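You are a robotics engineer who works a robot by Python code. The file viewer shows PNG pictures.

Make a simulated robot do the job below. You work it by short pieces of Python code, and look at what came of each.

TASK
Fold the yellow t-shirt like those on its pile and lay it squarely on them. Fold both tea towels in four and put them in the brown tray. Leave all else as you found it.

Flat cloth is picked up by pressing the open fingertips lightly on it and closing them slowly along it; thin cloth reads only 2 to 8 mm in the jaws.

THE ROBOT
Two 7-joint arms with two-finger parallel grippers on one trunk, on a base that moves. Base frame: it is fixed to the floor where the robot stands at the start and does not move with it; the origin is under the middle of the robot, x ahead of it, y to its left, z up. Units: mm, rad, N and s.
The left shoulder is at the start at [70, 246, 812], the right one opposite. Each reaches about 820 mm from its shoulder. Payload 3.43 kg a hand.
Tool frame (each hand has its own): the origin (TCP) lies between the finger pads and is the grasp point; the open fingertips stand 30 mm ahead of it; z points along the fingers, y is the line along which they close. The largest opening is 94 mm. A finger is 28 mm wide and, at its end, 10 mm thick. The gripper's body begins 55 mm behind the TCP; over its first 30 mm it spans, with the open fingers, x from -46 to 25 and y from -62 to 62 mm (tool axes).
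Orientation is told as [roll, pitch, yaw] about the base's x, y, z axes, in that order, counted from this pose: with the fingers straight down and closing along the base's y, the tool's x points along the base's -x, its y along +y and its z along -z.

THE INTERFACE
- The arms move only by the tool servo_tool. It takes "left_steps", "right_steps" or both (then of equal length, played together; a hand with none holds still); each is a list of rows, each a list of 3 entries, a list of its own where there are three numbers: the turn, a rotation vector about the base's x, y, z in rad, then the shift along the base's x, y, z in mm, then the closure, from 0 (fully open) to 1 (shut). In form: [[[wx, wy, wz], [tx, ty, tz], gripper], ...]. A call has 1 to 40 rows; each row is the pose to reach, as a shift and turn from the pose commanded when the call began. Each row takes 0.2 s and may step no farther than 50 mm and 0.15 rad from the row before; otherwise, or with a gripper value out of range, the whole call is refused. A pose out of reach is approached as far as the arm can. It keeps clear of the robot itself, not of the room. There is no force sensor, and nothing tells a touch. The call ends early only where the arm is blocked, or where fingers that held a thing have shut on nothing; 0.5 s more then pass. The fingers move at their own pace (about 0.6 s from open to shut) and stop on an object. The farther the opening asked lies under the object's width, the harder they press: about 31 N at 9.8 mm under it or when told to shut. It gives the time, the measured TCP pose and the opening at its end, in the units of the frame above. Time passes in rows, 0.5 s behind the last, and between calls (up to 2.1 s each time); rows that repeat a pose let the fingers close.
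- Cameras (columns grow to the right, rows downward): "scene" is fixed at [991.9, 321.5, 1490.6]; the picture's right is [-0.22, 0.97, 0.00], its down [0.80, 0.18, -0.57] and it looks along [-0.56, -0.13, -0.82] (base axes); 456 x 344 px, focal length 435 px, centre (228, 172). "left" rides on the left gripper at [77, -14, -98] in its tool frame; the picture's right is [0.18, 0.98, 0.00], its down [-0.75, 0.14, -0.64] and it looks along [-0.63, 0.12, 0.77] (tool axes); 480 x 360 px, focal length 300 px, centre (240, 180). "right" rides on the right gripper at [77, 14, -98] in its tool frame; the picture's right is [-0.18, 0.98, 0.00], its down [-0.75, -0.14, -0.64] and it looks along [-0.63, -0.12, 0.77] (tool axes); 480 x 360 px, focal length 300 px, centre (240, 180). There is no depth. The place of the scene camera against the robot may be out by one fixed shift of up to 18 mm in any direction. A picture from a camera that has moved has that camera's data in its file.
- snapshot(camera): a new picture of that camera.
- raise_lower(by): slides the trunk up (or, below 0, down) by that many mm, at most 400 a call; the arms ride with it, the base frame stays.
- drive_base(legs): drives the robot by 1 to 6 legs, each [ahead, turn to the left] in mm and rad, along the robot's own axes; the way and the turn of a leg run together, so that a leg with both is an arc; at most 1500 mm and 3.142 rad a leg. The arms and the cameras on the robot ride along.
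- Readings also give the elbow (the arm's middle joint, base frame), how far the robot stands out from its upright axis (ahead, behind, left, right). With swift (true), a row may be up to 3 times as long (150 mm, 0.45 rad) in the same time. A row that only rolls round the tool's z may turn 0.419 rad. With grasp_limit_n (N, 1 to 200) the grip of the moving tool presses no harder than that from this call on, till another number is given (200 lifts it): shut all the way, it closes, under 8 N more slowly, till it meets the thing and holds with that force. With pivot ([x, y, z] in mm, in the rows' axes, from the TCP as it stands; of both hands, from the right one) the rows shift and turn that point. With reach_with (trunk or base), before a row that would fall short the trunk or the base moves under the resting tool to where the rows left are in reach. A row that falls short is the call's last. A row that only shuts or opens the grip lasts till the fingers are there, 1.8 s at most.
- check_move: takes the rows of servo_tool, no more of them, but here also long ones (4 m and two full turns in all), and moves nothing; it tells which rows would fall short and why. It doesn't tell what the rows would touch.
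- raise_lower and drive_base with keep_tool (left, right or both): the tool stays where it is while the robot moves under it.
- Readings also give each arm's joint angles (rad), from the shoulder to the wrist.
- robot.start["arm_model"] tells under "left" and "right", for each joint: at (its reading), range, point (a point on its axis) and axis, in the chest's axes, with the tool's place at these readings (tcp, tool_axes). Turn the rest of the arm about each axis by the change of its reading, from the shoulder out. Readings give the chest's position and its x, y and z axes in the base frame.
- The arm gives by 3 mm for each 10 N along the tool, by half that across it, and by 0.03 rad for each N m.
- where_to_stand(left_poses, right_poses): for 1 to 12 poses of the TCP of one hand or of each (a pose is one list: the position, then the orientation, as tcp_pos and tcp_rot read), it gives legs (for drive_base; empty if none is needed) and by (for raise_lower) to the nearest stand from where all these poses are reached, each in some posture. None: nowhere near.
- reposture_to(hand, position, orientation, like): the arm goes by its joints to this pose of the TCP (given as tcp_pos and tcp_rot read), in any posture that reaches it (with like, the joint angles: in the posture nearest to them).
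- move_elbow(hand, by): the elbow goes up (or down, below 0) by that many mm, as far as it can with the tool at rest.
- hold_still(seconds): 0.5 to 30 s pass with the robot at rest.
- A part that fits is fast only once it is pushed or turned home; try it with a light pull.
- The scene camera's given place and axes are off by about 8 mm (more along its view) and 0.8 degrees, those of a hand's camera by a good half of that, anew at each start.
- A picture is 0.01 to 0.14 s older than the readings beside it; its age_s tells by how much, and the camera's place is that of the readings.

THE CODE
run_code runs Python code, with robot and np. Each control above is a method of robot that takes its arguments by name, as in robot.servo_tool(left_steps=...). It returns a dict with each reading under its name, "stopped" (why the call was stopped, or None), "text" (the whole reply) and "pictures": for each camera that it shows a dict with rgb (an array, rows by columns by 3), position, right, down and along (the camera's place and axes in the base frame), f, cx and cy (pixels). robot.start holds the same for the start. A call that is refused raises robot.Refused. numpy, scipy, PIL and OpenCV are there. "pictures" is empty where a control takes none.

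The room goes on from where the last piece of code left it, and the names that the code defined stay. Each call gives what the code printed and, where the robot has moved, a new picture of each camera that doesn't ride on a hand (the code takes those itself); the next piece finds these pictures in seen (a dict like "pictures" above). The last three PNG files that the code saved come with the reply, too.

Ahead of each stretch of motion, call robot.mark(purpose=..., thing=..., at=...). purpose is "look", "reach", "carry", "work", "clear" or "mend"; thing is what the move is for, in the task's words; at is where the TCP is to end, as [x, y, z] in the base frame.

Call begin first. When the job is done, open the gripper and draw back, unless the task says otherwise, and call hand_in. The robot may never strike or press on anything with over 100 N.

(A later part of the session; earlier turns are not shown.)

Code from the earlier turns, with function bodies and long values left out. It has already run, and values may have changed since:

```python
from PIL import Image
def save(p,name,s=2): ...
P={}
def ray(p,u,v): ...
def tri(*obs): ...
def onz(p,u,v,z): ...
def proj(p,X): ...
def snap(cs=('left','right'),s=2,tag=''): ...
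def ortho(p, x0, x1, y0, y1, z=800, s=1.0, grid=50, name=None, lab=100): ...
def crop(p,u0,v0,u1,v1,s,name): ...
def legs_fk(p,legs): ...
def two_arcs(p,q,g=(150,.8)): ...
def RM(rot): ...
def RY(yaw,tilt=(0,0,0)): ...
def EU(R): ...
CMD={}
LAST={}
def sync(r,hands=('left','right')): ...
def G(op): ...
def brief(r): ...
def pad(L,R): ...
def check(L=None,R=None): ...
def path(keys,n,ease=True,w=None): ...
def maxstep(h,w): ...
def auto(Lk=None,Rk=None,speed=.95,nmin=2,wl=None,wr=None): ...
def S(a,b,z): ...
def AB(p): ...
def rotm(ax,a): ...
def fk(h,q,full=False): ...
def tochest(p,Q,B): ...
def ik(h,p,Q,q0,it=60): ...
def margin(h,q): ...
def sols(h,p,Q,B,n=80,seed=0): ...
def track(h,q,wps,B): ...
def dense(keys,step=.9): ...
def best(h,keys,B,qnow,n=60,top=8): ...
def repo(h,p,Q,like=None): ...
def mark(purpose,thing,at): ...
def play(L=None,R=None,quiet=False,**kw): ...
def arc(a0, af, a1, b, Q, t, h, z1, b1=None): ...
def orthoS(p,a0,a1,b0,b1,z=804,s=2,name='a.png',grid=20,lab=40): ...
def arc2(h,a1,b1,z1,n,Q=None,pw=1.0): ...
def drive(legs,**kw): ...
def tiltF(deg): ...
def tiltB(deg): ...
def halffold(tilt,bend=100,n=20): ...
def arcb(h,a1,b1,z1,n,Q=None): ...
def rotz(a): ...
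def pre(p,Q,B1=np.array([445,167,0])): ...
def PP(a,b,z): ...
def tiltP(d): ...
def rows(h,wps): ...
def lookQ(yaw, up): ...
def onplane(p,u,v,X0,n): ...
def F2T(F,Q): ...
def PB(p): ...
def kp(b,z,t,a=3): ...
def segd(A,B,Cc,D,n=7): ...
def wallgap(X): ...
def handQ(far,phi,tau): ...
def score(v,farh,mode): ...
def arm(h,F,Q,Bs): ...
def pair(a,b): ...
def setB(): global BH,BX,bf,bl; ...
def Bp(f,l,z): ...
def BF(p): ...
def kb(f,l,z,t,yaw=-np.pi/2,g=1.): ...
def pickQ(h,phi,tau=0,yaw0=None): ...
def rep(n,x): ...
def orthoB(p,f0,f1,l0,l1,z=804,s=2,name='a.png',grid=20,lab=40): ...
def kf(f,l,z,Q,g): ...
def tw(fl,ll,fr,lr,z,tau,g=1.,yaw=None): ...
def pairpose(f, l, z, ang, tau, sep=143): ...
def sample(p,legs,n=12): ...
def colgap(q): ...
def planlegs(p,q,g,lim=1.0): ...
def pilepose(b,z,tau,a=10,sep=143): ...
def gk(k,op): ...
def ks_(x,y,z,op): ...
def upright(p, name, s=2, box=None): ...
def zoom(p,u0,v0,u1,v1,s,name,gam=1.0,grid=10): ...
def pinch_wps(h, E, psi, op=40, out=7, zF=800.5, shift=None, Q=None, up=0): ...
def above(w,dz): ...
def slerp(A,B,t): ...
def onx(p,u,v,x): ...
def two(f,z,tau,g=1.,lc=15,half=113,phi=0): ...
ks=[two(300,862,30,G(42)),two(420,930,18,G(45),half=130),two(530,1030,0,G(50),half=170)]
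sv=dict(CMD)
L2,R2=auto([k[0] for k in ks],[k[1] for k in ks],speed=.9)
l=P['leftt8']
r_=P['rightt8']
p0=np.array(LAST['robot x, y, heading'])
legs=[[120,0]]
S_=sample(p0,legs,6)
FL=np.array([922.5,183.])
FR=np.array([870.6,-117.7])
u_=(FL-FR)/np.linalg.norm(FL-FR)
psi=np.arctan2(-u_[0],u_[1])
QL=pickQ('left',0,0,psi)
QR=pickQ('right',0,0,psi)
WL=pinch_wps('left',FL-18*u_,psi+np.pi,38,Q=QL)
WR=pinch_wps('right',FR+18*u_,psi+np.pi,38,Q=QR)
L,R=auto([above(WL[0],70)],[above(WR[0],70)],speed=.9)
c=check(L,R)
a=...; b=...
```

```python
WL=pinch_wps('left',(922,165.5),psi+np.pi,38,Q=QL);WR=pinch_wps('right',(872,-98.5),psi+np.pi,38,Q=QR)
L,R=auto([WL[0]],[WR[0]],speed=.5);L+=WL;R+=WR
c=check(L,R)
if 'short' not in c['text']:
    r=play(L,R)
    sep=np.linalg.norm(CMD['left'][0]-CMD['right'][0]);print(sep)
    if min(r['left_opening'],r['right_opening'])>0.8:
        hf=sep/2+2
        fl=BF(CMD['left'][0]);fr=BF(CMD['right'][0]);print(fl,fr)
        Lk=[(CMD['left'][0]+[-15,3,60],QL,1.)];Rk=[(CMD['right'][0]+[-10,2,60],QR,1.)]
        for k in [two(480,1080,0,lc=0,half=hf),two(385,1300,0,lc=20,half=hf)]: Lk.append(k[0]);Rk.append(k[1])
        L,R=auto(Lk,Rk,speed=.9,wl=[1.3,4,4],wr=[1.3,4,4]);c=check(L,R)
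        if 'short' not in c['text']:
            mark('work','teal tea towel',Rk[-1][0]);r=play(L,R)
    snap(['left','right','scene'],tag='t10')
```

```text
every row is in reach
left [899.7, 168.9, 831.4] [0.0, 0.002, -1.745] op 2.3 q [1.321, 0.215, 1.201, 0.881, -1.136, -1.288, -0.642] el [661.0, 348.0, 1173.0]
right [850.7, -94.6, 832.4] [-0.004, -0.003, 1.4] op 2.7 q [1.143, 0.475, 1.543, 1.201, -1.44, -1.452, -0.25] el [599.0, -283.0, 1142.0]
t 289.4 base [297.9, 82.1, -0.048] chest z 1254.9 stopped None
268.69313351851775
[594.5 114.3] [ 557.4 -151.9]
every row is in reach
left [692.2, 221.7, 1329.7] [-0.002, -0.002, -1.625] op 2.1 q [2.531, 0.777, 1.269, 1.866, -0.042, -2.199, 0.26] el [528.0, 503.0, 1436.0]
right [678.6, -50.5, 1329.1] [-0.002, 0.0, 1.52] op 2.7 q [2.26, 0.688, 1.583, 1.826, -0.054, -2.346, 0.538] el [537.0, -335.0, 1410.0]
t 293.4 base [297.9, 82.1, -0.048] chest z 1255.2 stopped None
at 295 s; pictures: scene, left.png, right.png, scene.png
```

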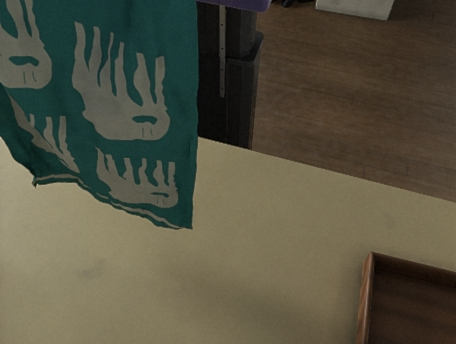

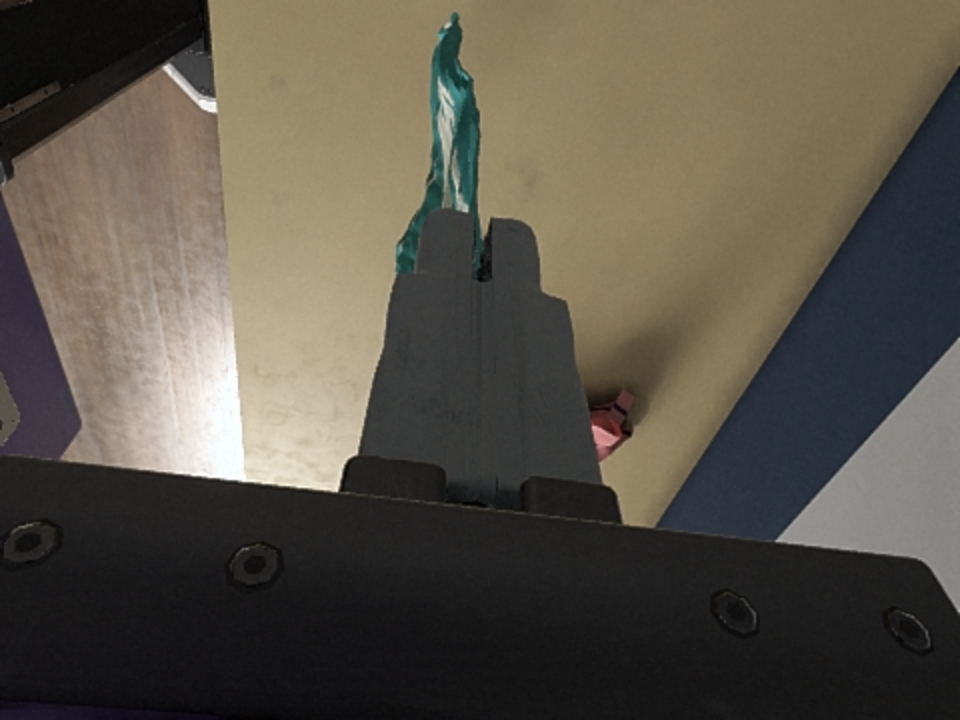

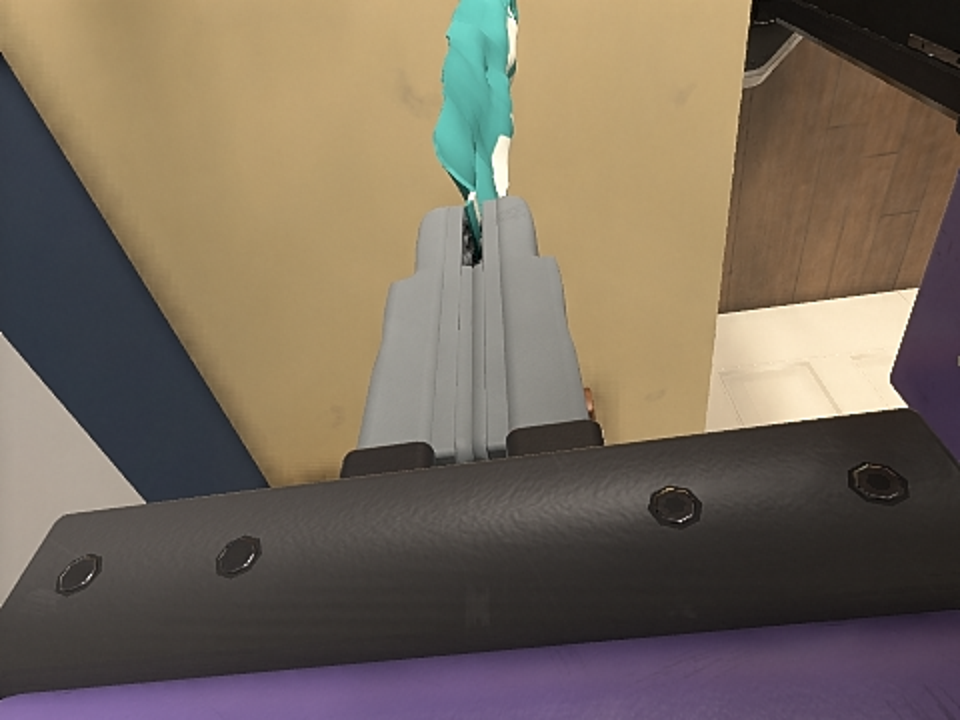

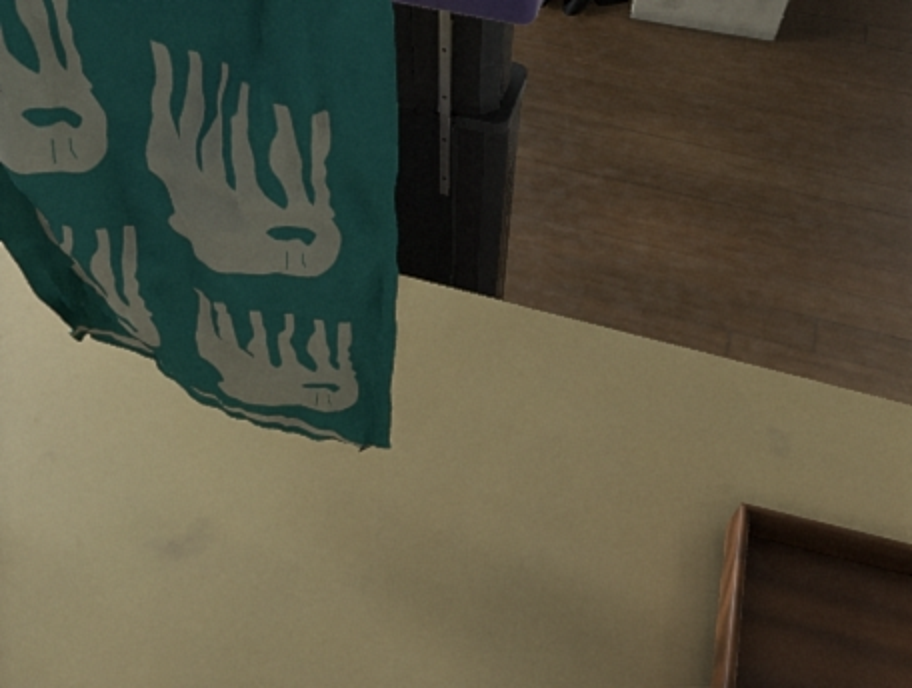

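```python
s=P['scenet10']
zoom(s,10,130,210,240,6,'a.png',.5)
zoom(P['leftt10'],190,0,260,140,6,'b.png',.7)
print(tri((s,195,224),(P['leftt10'],227,7)))
for x in (660,680,700): print(x,[onx(s,*uv,x) for uv in [(195,224),(182,225),(120,208),(80,181),(38,169)]])
```

```text
(array([673.3, 195. , 858.8]), [2.2, 2.2])
660 [array([660., 187., 833.]), array([660., 163., 819.]), array([660.,  52., 835.]), array([660.,  -3., 901.]), array([660., -73., 912.])]
680 [array([680., 195., 872.]), array([680., 173., 859.]), array([680.,  68., 874.]), array([680.,  17., 936.]), array([680., -49., 947.])]
700 [array([700., 204., 912.]), array([700., 182., 900.]), array([700.,  85., 914.]), array([700.,  36., 972.]), array([700., -26., 982.])]
at 295 s; pictures: a.png, b.png
```

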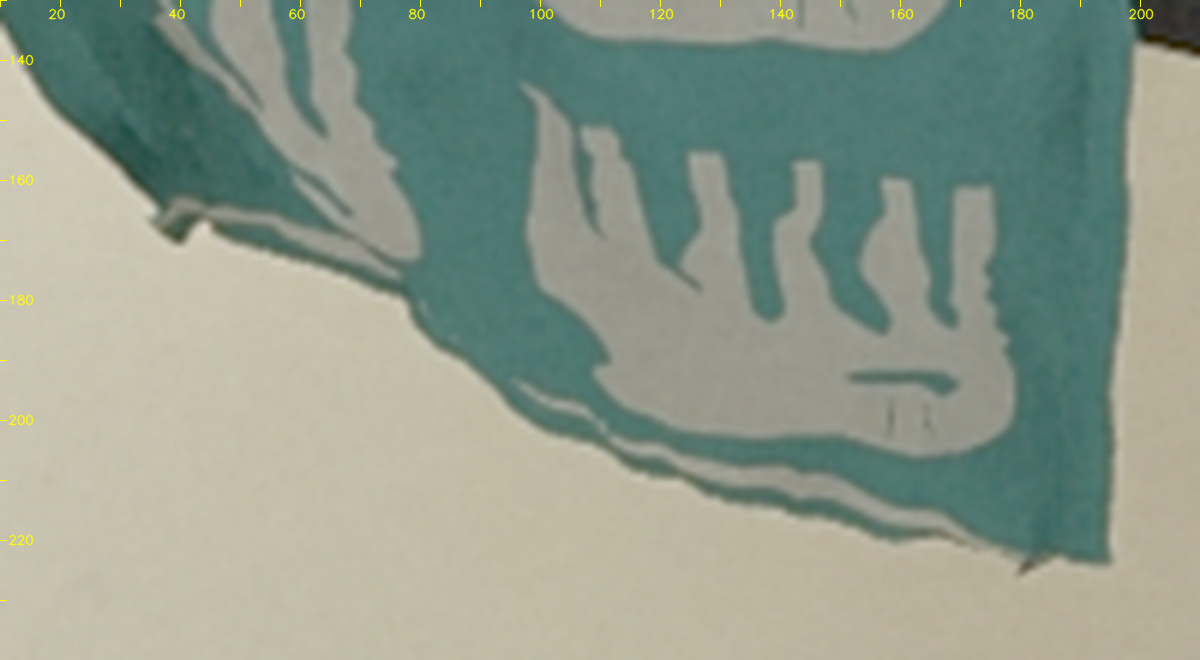

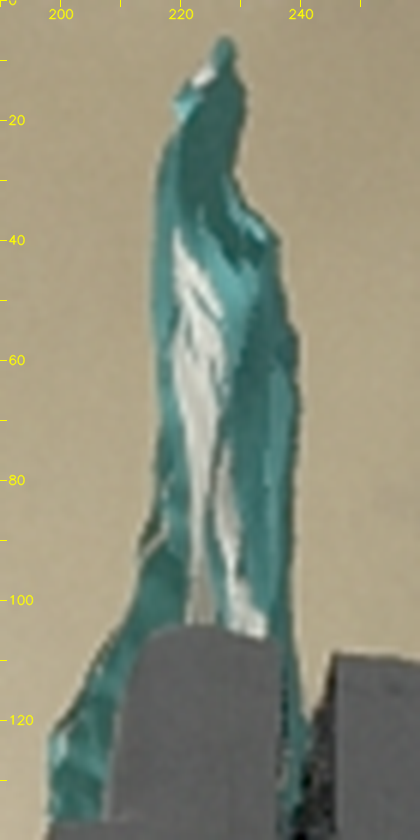

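```python
ks=[two(350,1268,0,lc=20,half=hf),two(365,1240,0,lc=20,half=hf),two(440,1195,0,lc=20,half=hf),two(560,1095,0,lc=20,half=hf),two(640,1015,5,lc=20,half=hf)]
w=[2,1.5,3,4.5,3.5]
L,R=auto([k[0] for k in ks],[k[1] for k in ks],speed=.8,wl=w,wr=w);print(len(L));c=check(L,R)
if 'short' not in c['text']:
    mark('work','teal tea towel',R[-1][0]);r=play(L,R)
    snap(['left','right','scene'],tag='t11')
```

```text
16
every row is in reach
left [944.2, 209.1, 1044.7] [0.082, 0.002, -1.623] op 2.3 q [1.703, 0.422, 1.272, 1.129, -0.934, -1.6, -0.415] el [661.0, 406.0, 1283.0]
right [931.0, -63.2, 1044.7] [-0.085, -0.002, 1.525] op 2.7 q [1.475, 0.347, 1.672, 1.077, -1.154, -1.845, -0.264] el [636.0, -249.0, 1231.0]
t 300.5 base [297.9, 82.1, -0.048] chest z 1255.3 stopped None
at 301 s; pictures: scene, left.png, right.png, scene.png
```

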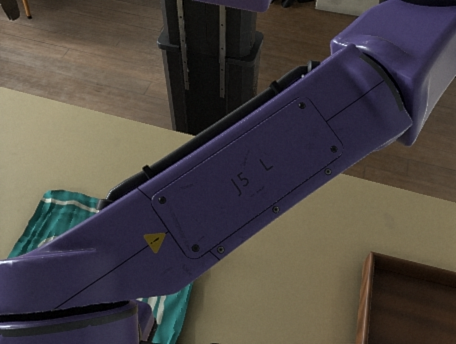

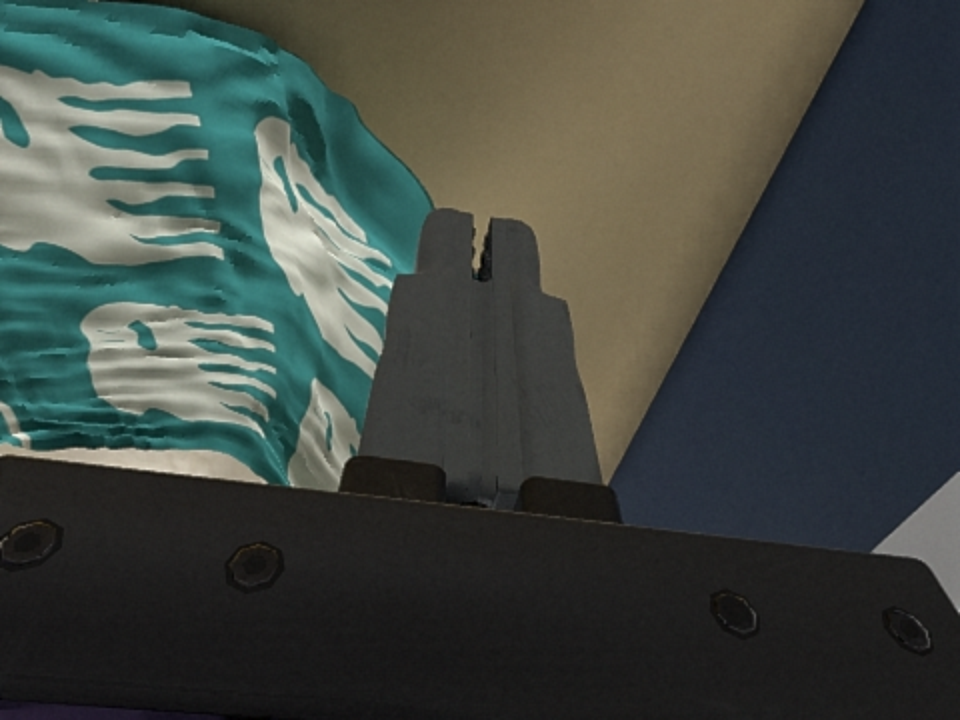

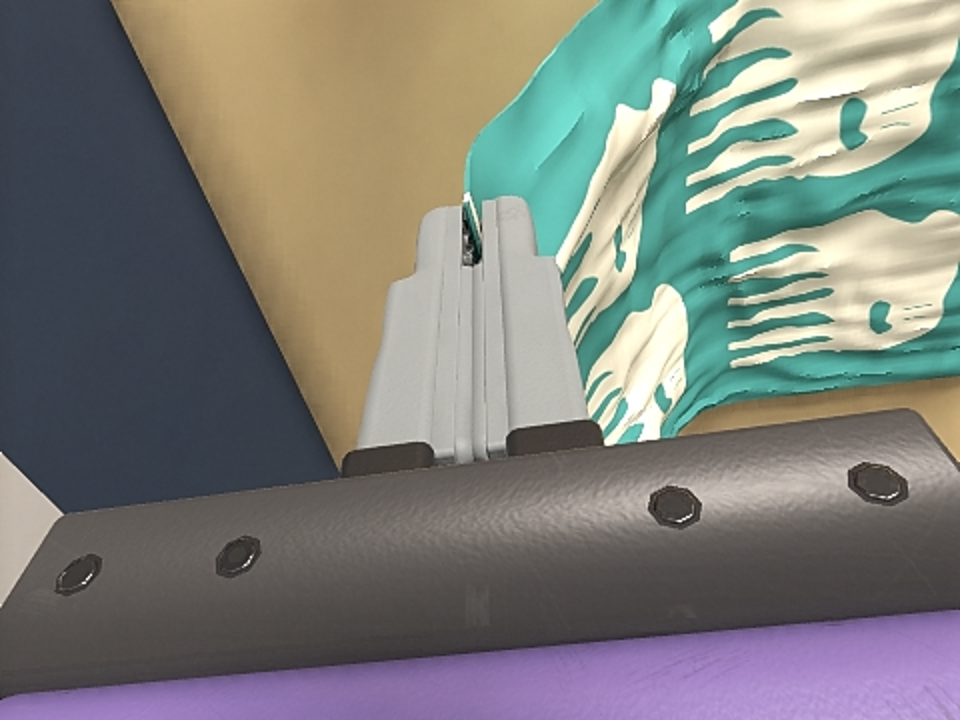

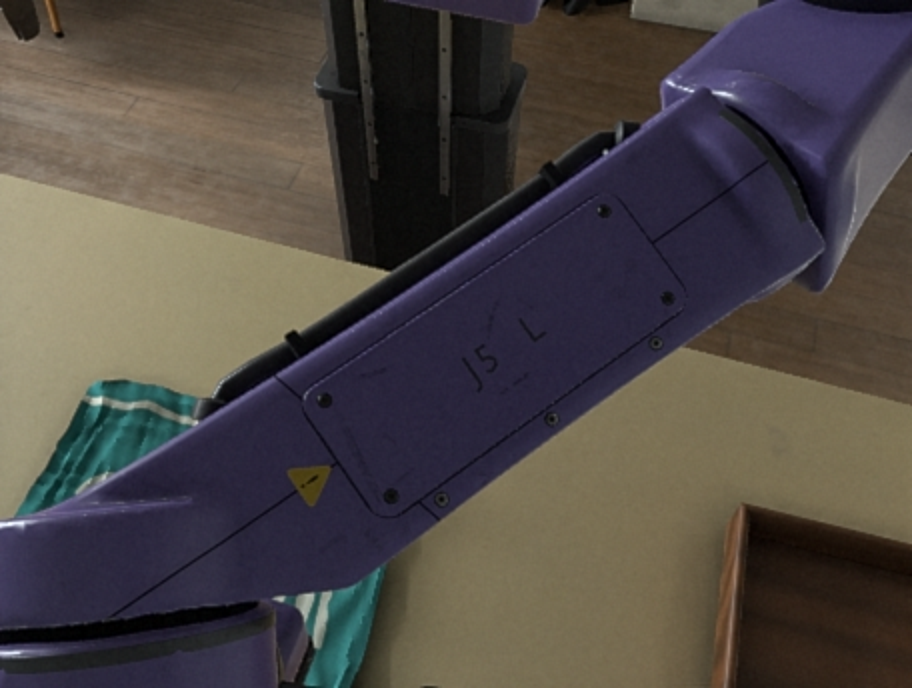

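```python
s=P['scenet11'];l=P['leftt11'];r_=P['rightt11']
for uv in [(46,191),(70,192),(97,198),(194,284)]: X=onz(s,*uv,805);print(uv,X.round(),BF(X))
# scene offset check against earlier view of the same towel
print('scene offset',onz(P['scenet8'],163.5,343,805).round(),onz(P['scenet8'],187,253,805).round())
a=ortho(l,560,960,-130,300,805,1.5);b=ortho(r_,560,960,-130,300,805,1.5)
Image.fromarray(np.hstack([a,b])).save('a.png')
a=ortho(P['scenet8'],420,960,-130,300,805,1.5);b=ortho(P['leftt8'],420,960,-130,300,805,1.5)
Image.fromarray(np.hstack([a,b])).save('b.png')
```

```text
(46, 191) [ 641. -108.  805.] [ 351.4 -175.6]
(70, 192) [633. -63. 805.] [ 341.2 -131.4]
(97, 198) [634.  -9. 805.] [339.6 -77.2]
(194, 284) [753. 210. 805.] [447.2 147.1]
scene offset [852. 189. 805.] [703. 183. 805.]
at 301 s; pictures: a.png, b.png
```

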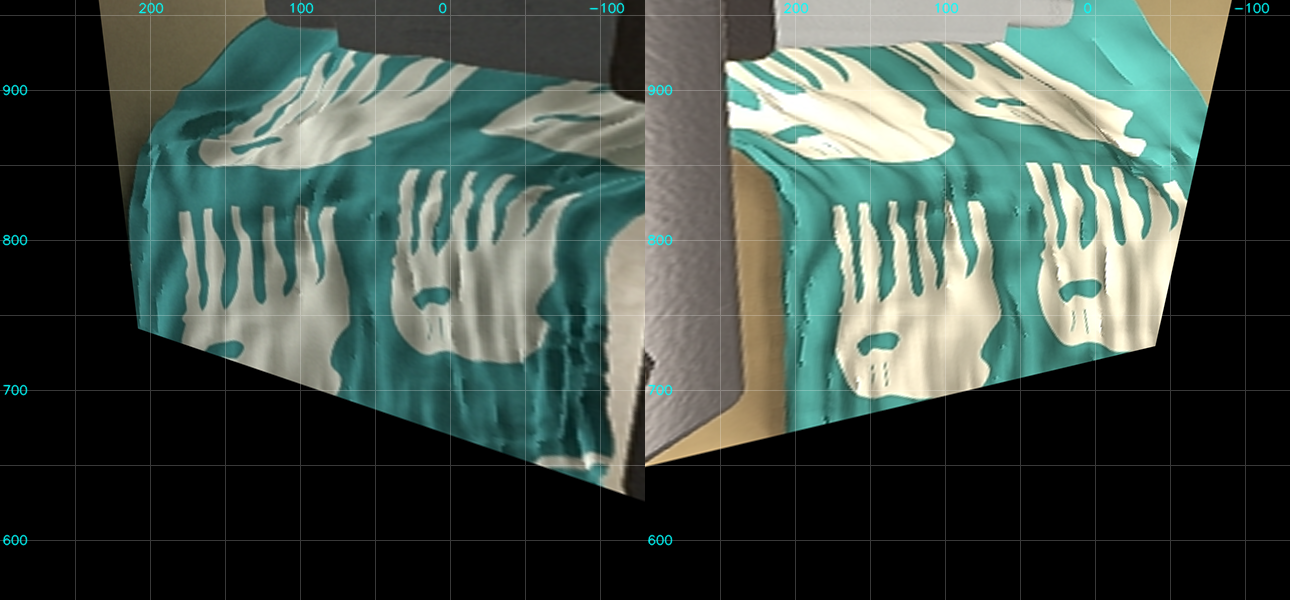

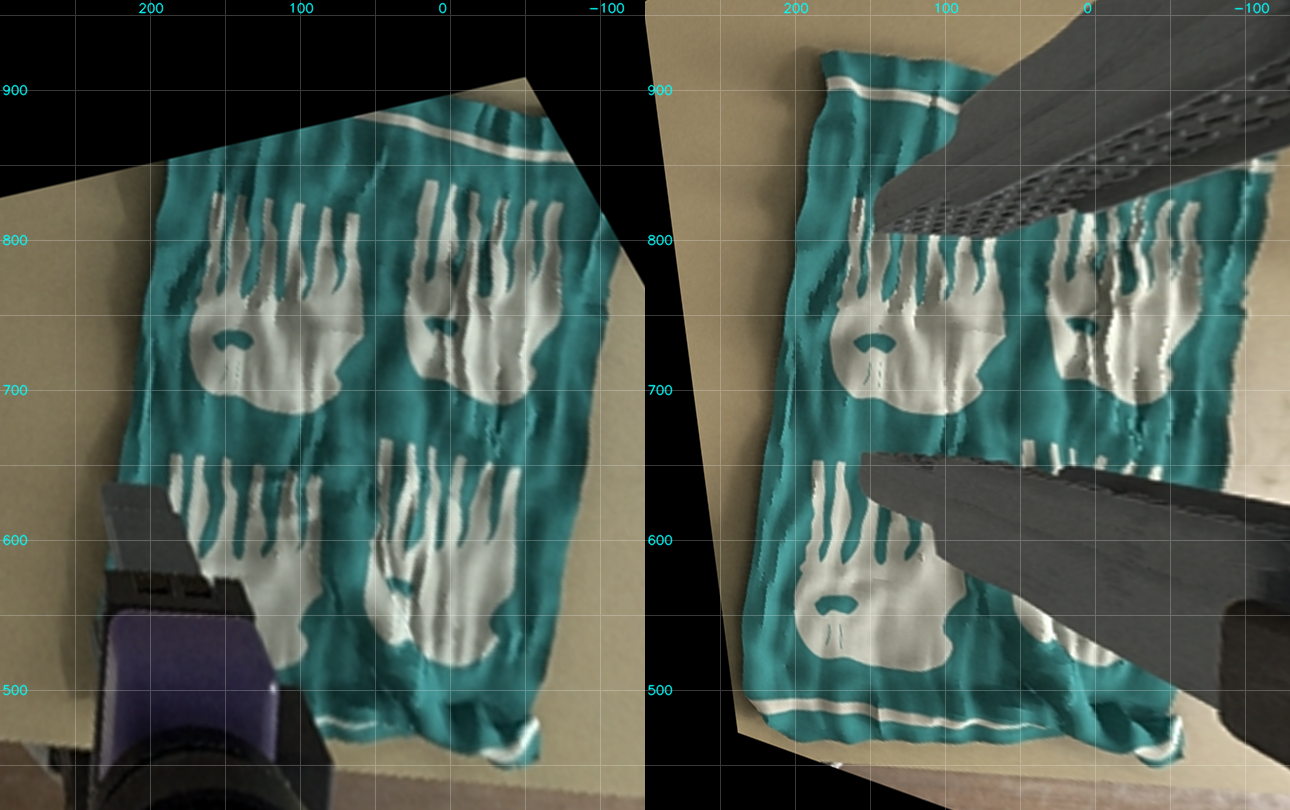

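```python
def twoW(x,yc,z,tau,g=1.,half=136,psi=0.):
    n=np.array([-np.sin(psi),np.cos(psi),0]);C=np.array([x,yc,z],float)
    QL=pickQ('left',0,tau,psi);QR=pickQ('right',0,tau,psi)
    return (F2T(C+half*n,QL),QL,g),(F2T(C-half*n,QR),QR,g)
ks=[twoW(855,62,1008,3,half=hf,psi=-.03),twoW(770,54,968,5,half=hf,psi=-.01),twoW(705,50,910,12,half=hf)]
L,R=auto([k[0] for k in ks],[k[1] for k in ks],speed=.7);print(len(L));c=check(L,R)
if 'short' not in c['text']:
    mark('work','teal tea towel',twoW(646,50,822,30)[1][0]);r=play(L,R)
    snap(['left','right','scene'],tag='t12')
    a=ortho(P['leftt12'],560,900,-150,250,805,1.7);b=ortho(P['rightt12'],560,900,-150,250,805,1.7)
    Image.fromarray(np.hstack([a,b])).save('scene.png')
```

```text
10
every row is in reach
left [699.6, 185.6, 938.7] [0.208, -0.002, -1.574] op 2.3 q [1.712, 0.712, 1.007, 2.201, -1.625, -1.337, 0.454] el [626.0, 485.0, 1273.0]
right [699.7, -85.9, 938.8] [-0.208, -0.002, 1.574] op 2.7 q [1.246, 0.935, 1.48, 2.199, -1.663, -1.602, 0.197] el [532.0, -389.0, 1190.0]
t 303.4 base [297.9, 82.1, -0.048] chest z 1255.2 stopped None
at 304 s; pictures: scene, left.png, right.png, scene.png
```

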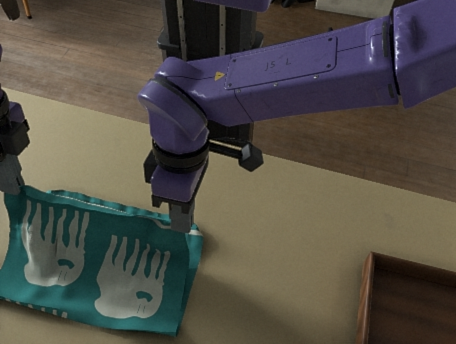

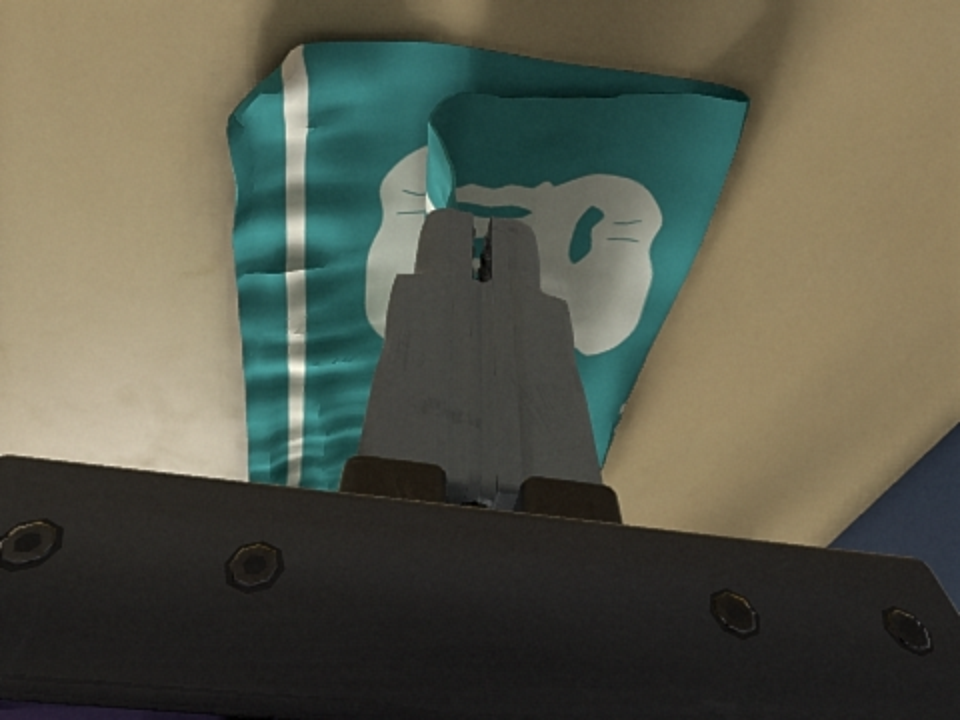

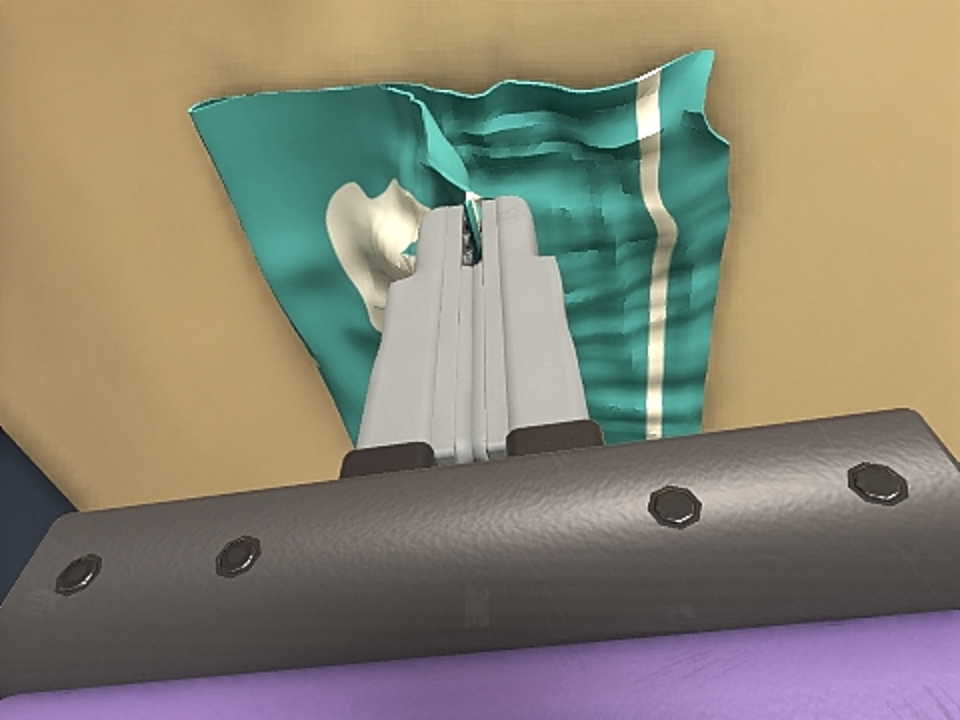

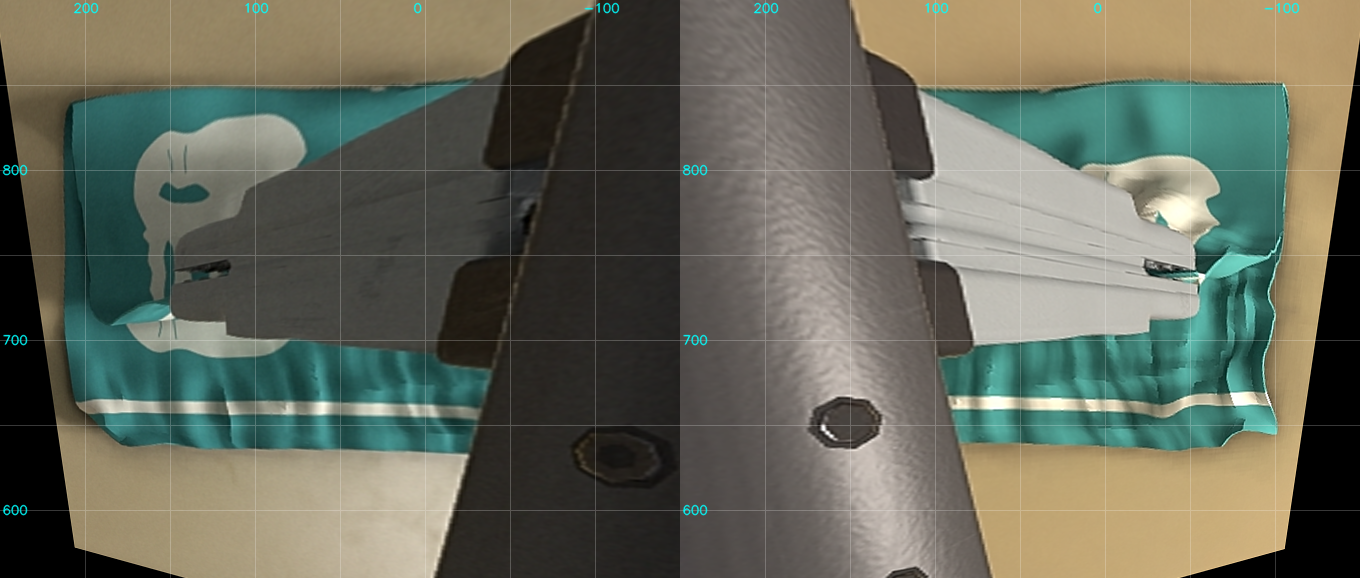

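```python
zoom(P['leftt12'],100,10,180,90,10,'a.png',.7)
zoom(P['scenet12'],160,205,220,255,12,'b.png',.6)
zoom(P['rightt12'],300,10,380,90,10,'c.png',1)
```

```text
at 304 s; pictures: a.png, b.png, c.png
```

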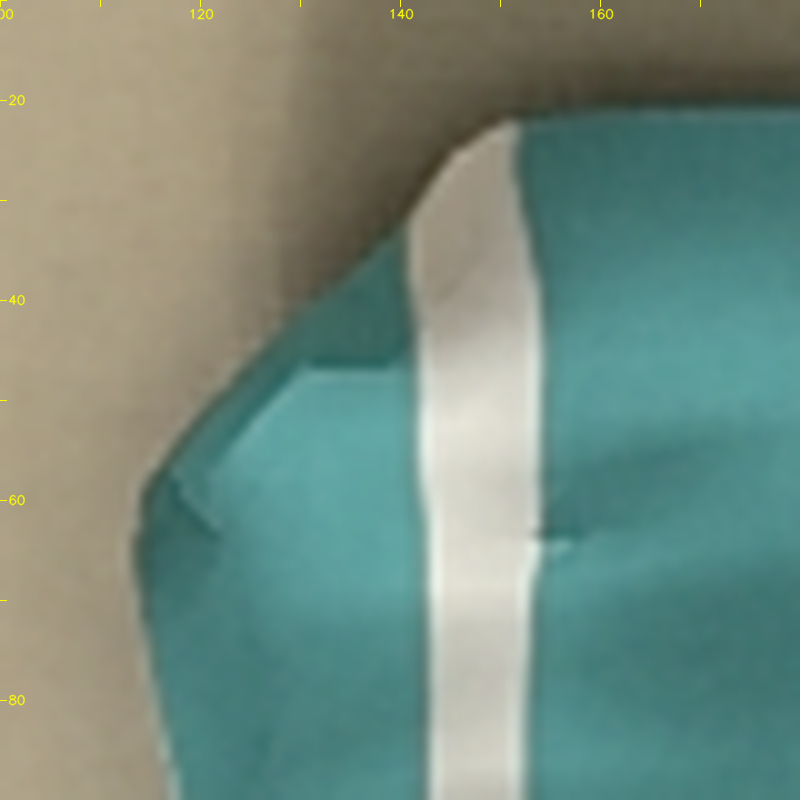

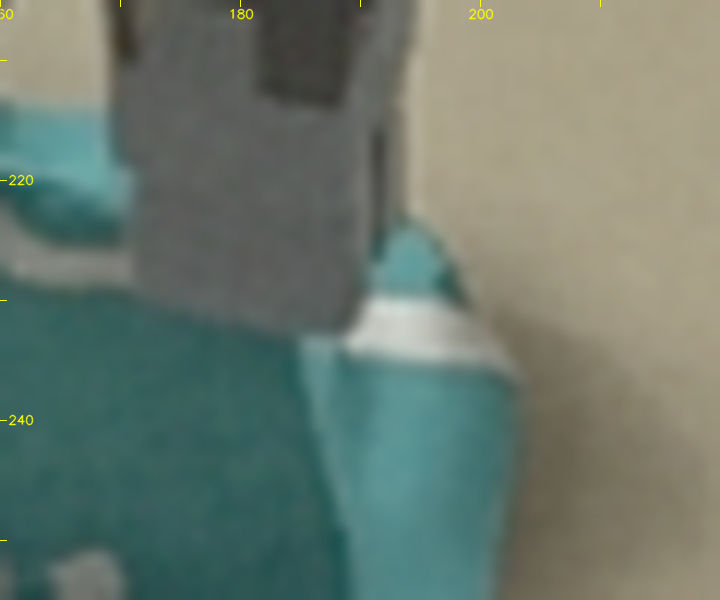

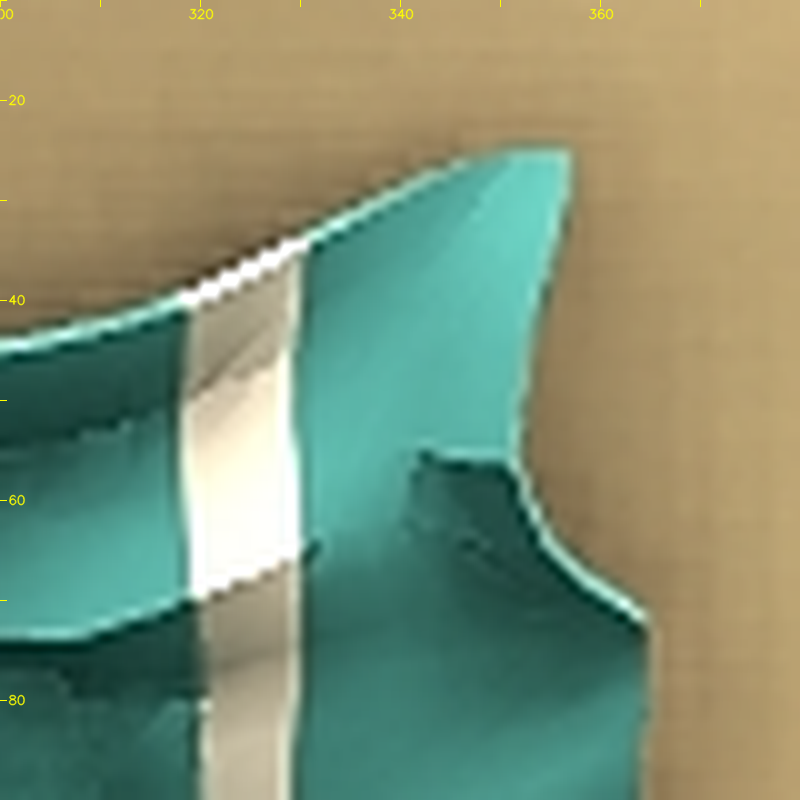

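```python
pp=[(790,990,5),(885,1022,3),(935,1000,3),(895,980,3),(825,972,5),(750,902,10),(692,848,22),(668,832,28)]
ks=[twoW(x,51,z,t,half=hf) for x,z,t in pp]
w=[2.6,2.3,1.6,1.5,1.9,2.6,2.4,1.3]
L,R=auto([k[0] for k in ks],[k[1] for k in ks],speed=.85,wl=w,wr=w);print(len(L));c=check(L,R)
if 'short' not in c['text']:
    mark('work','teal tea towel',twoW(646,50,822,30)[1][0]);r=play(L,R)
    snap(['left','right','scene'],tag='t13')
    a=ortho(P['leftt13'],560,900,-150,250,805,1.7);b=ortho(P['scenet13'],560,900,-150,250,805,1.7)
    Image.fromarray(np.hstack([a,b])).save('scene.png')
```

```text
20
every row is in reach
left [654.9, 186.8, 858.2] [0.49, 0.0, -1.569] op 2.1 q [1.452, 0.607, 0.846, 2.251, -2.257, -1.508, 0.969] el [635.0, 462.0, 1205.0]
right [654.9, -85.2, 858.1] [-0.489, 0.002, 1.569] op 2.7 q [0.991, 0.958, 1.306, 2.274, -2.421, -1.48, 0.454] el [502.0, -393.0, 1144.0]
t 308.3 base [297.9, 82.1, -0.048] chest z 1254.3 stopped None
at 308 s; pictures: scene, left.png, right.png, scene.png
```

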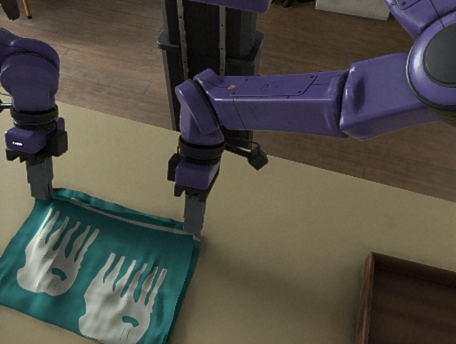

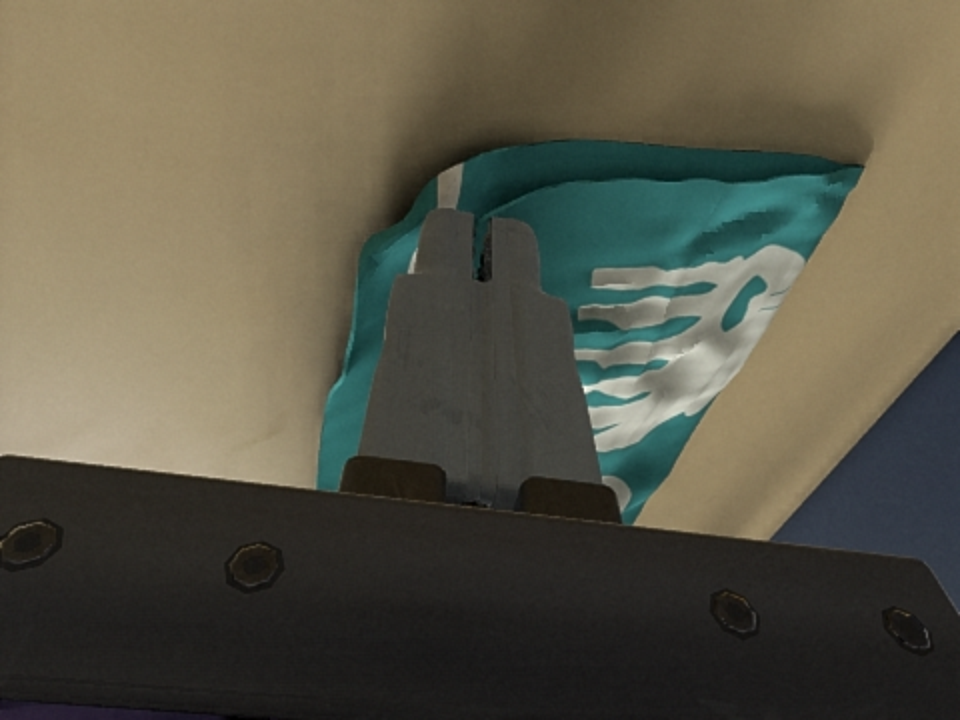

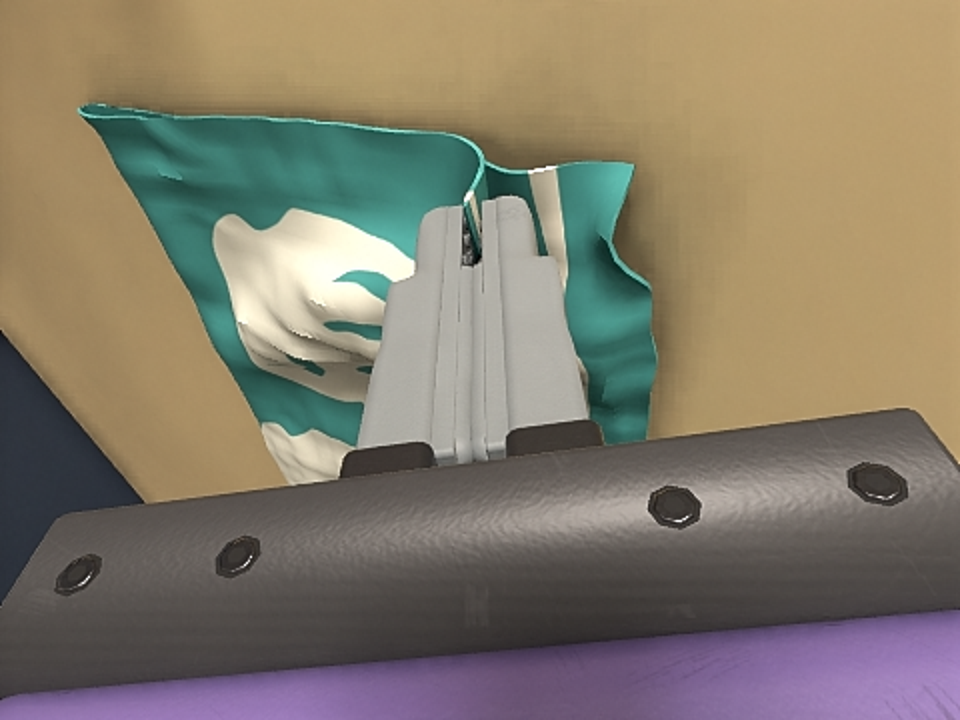

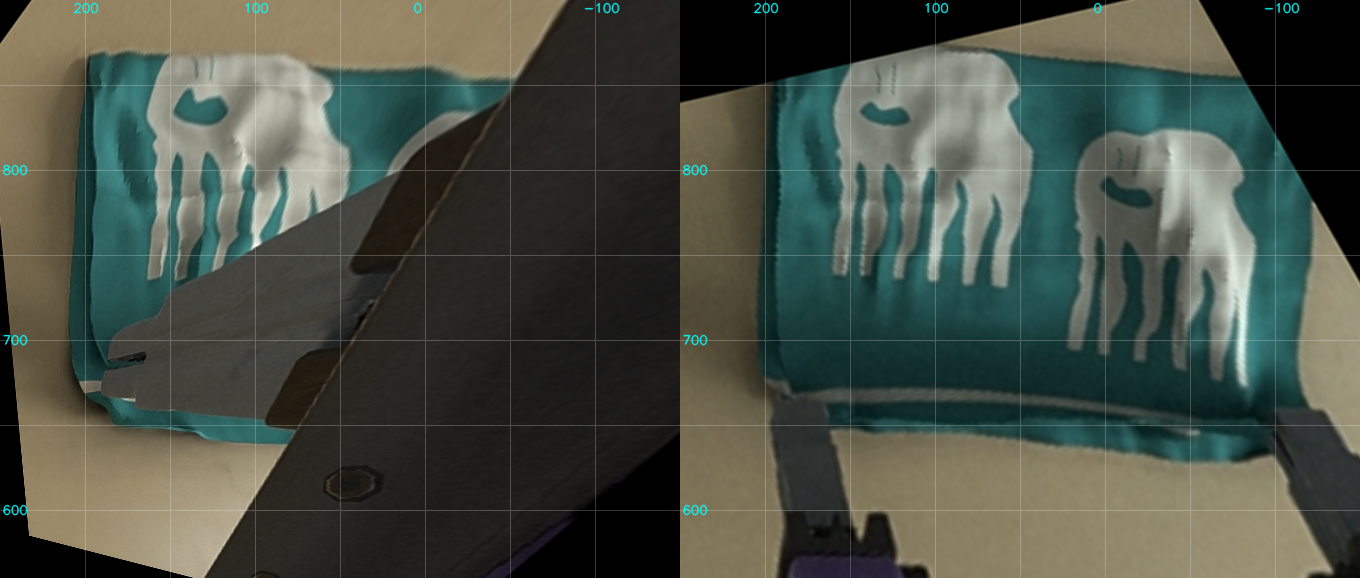

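```python
QL=pickQ('left',0,35,-.03);QR=pickQ('right',0,35,-.03)
FLf=np.array([654,190,819.]);FRf=np.array([646,-82,819.])
kl=lambda d,g,Q=QL:(F2T(FLf+d,Q),Q,g);kr=lambda d,g,Q=QR:(F2T(FRf+d,Q),Q,g)
L,R=auto([kl(0,1.)],[kr(0,1.)],speed=.5)
L+=[kl(0,G(16)),kl(0,G(18))];R+=[kr(0,G(16)),kr(0,G(18))]
sv=dict(CMD);CMD['left']=L[-1];CMD['right']=R[-1]
k2=twoW(680,55,900,12,G(40),half=145);k3=twoW(745,60,1000,0,G(50),half=160)
L2,R2=auto([kl(np.array([-16,0,28]),G(26)),k2[0],k3[0]],[kr(np.array([-16,0,28]),G(26)),k2[1],k3[1]],speed=.9,wl=[1.5,3,3],wr=[1.5,3,3]);CMD.update(sv)
c=check(L+L2,R+R2)
if 'short' not in c['text']:
    r=play(L,R,quiet=True)
    mark('clear','teal tea towel',R2[-1][0]);r=play(L2,R2)
    snap(['left','right','scene'],tag='t14')
    a=ortho(P['leftt14'],560,920,-150,250,806,1.7);b=ortho(P['rightt14'],560,920,-150,250,806,1.7)
    Image.fromarray(np.hstack([a,b])).save('scene.png')
```

```text
every row is in reach
left [745.8, 219.5, 1029.7] [-0.003, -0.003, -1.571] op 50.4 q [1.888, 0.817, 1.119, 2.03, -1.016, -1.524, 0.07] el [602.0, 509.0, 1311.0]
right [745.9, -99.7, 1030.2] [0.0, -0.004, 1.573] op 48.7 q [1.435, 0.867, 1.62, 1.976, -1.068, -1.885, 0.087] el [556.0, -377.0, 1229.0]
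t 312.6 base [297.9, 82.1, -0.048] chest z 1255.7 stopped None
at 313 s; pictures: scene, left.png, right.png, scene.png
```

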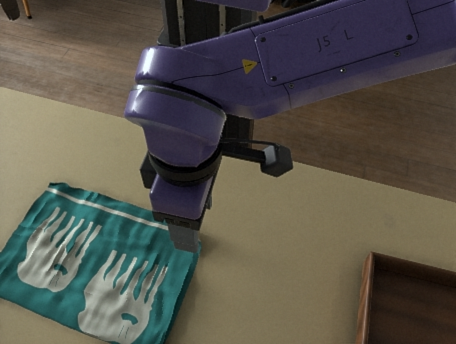

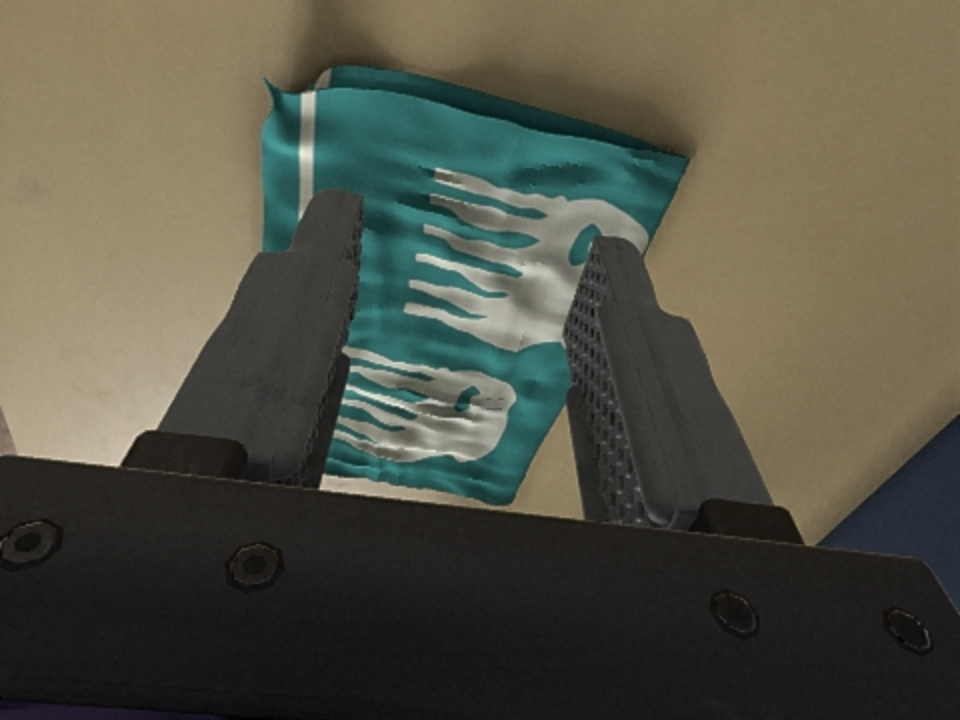

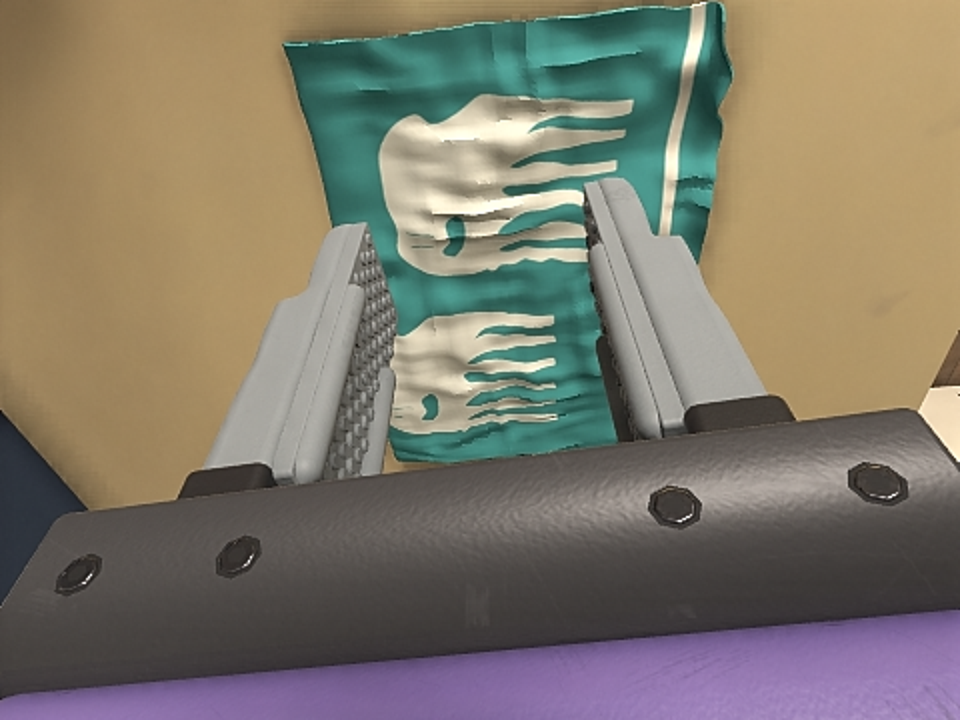

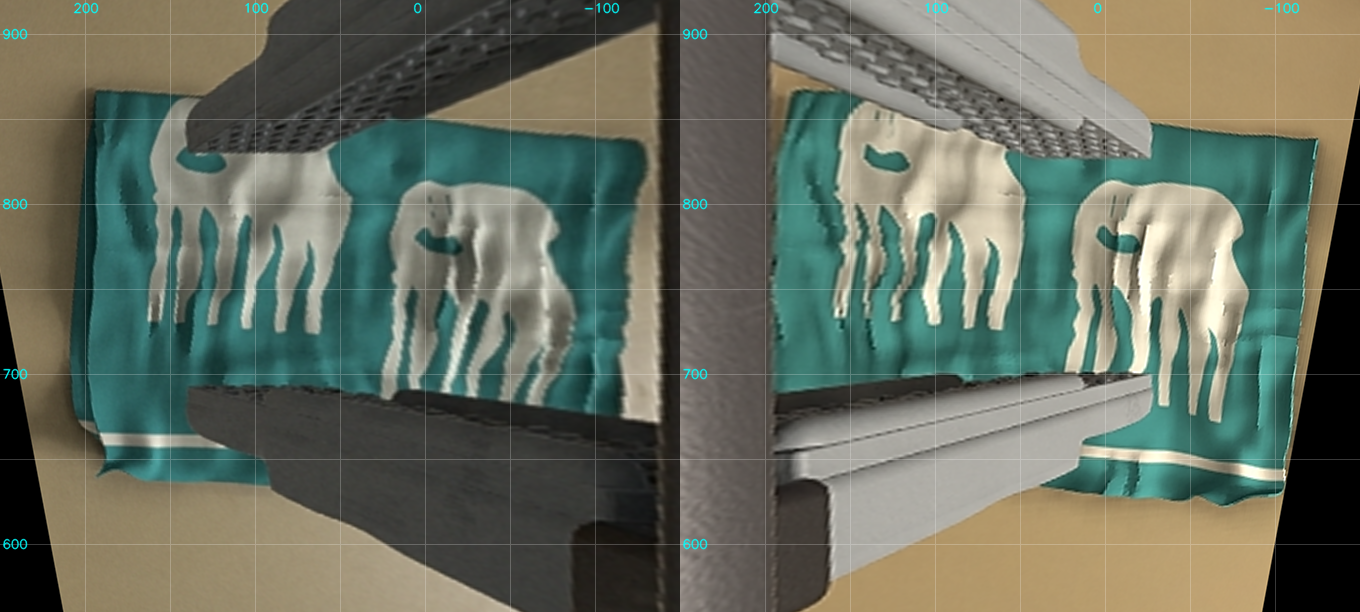

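```python
def wristd(h,F,Q,B):
    w=np.array(F,float)-220*Q[:,2];pc,_=tochest(w,Q,B);return np.linalg.norm(pc-[70,246 if h=='left' else -246,0]),pc
ps2=-0.057+np.pi/2   # heading of closing axis / direction the fingers lean toward at the end
def Qnf(h,tau,ps=ps2,phi=0): return pickQ(h,phi,tau,ps)
keysL=[((690,182,801),0),((680,40,948),10),((672,-100,822),33)]
keysR=[((848,178,801),0),((838,32,948),10),((830,-109,822),33)]
p0=np.array(LAST['robot x, y, heading']);res=[]
for s in range(40,170,10):
    for t in np.arange(-.3,.15,.04):
        q=legs_fk(p0,[[s,t]])
        for zc in (1100,1150,1200,1255):
            B=[*q,zc];m=[];fw=[]
            for h,K in (('left',keysL),('right',keysR)):
                for F,tau in K:
                    d,pc=wristd(h,F,Qnf(h,tau),B);m.append(min(612-d,d-255));fw.append(pc[0])
            res.append((round(min(min(m),min(fw)-245)),s,round(t,2),zc,np.round(m),round(min(fw)),round(colgap(q))))
res.sort(key=lambda x:-x[0])
for x in res[:8]:print(x)
for x in [x for x in res if x[3]==1200][:3]:print(x)
print(EU(Qnf('left',0)),EU(Qnf('right',0)))
```

```text
(28, 80, np.float64(-0.06), 1150, array([ 29., 117.,  28.,  42., 163., 175.]), 299, 149)
(28, 100, np.float64(-0.1), 1200, array([ 32.,  97.,  29.,  33., 169., 172.]), 273, 124)
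(27, 60, np.float64(-0.06), 1100, array([ 27., 135.,  30.,  37., 141., 176.]), 319, 169)
(26, 50, np.float64(-0.06), 1100, array([ 36., 141.,  26.,  30., 132., 166.]), 329, 179)
(26, 70, np.float64(-0.1), 1150, array([ 27., 114.,  32.,  26., 144., 163.]), 303, 154)
(26, 70, np.float64(-0.02), 1100, array([ 29., 138.,  26.,  54., 160., 162.]), 314, 164)
(26, 90, np.float64(-0.1), 1200, array([ 39., 103.,  26.,  26., 160., 163.]), 283, 134)
(24, 70, np.float64(-0.06), 1150, array([ 37., 123.,  24.,  35., 154., 172.]), 309, 159)
(28, 100, np.float64(-0.1), 1200, array([ 32.,  97.,  29.,  33., 169., 172.]), 273, 124)
(26, 90, np.float64(-0.1), 1200, array([ 39., 103.,  26.,  26., 160., 163.]), 283, 134)
(24, 110, np.float64(-0.06), 1200, array([ 34., 101.,  25.,  49., 169., 168.]), 269, 119)
[ 0.     0.    -0.057] [0.         0.         3.08459265]
at 313 s; pictures: none, as the robot has not moved
```

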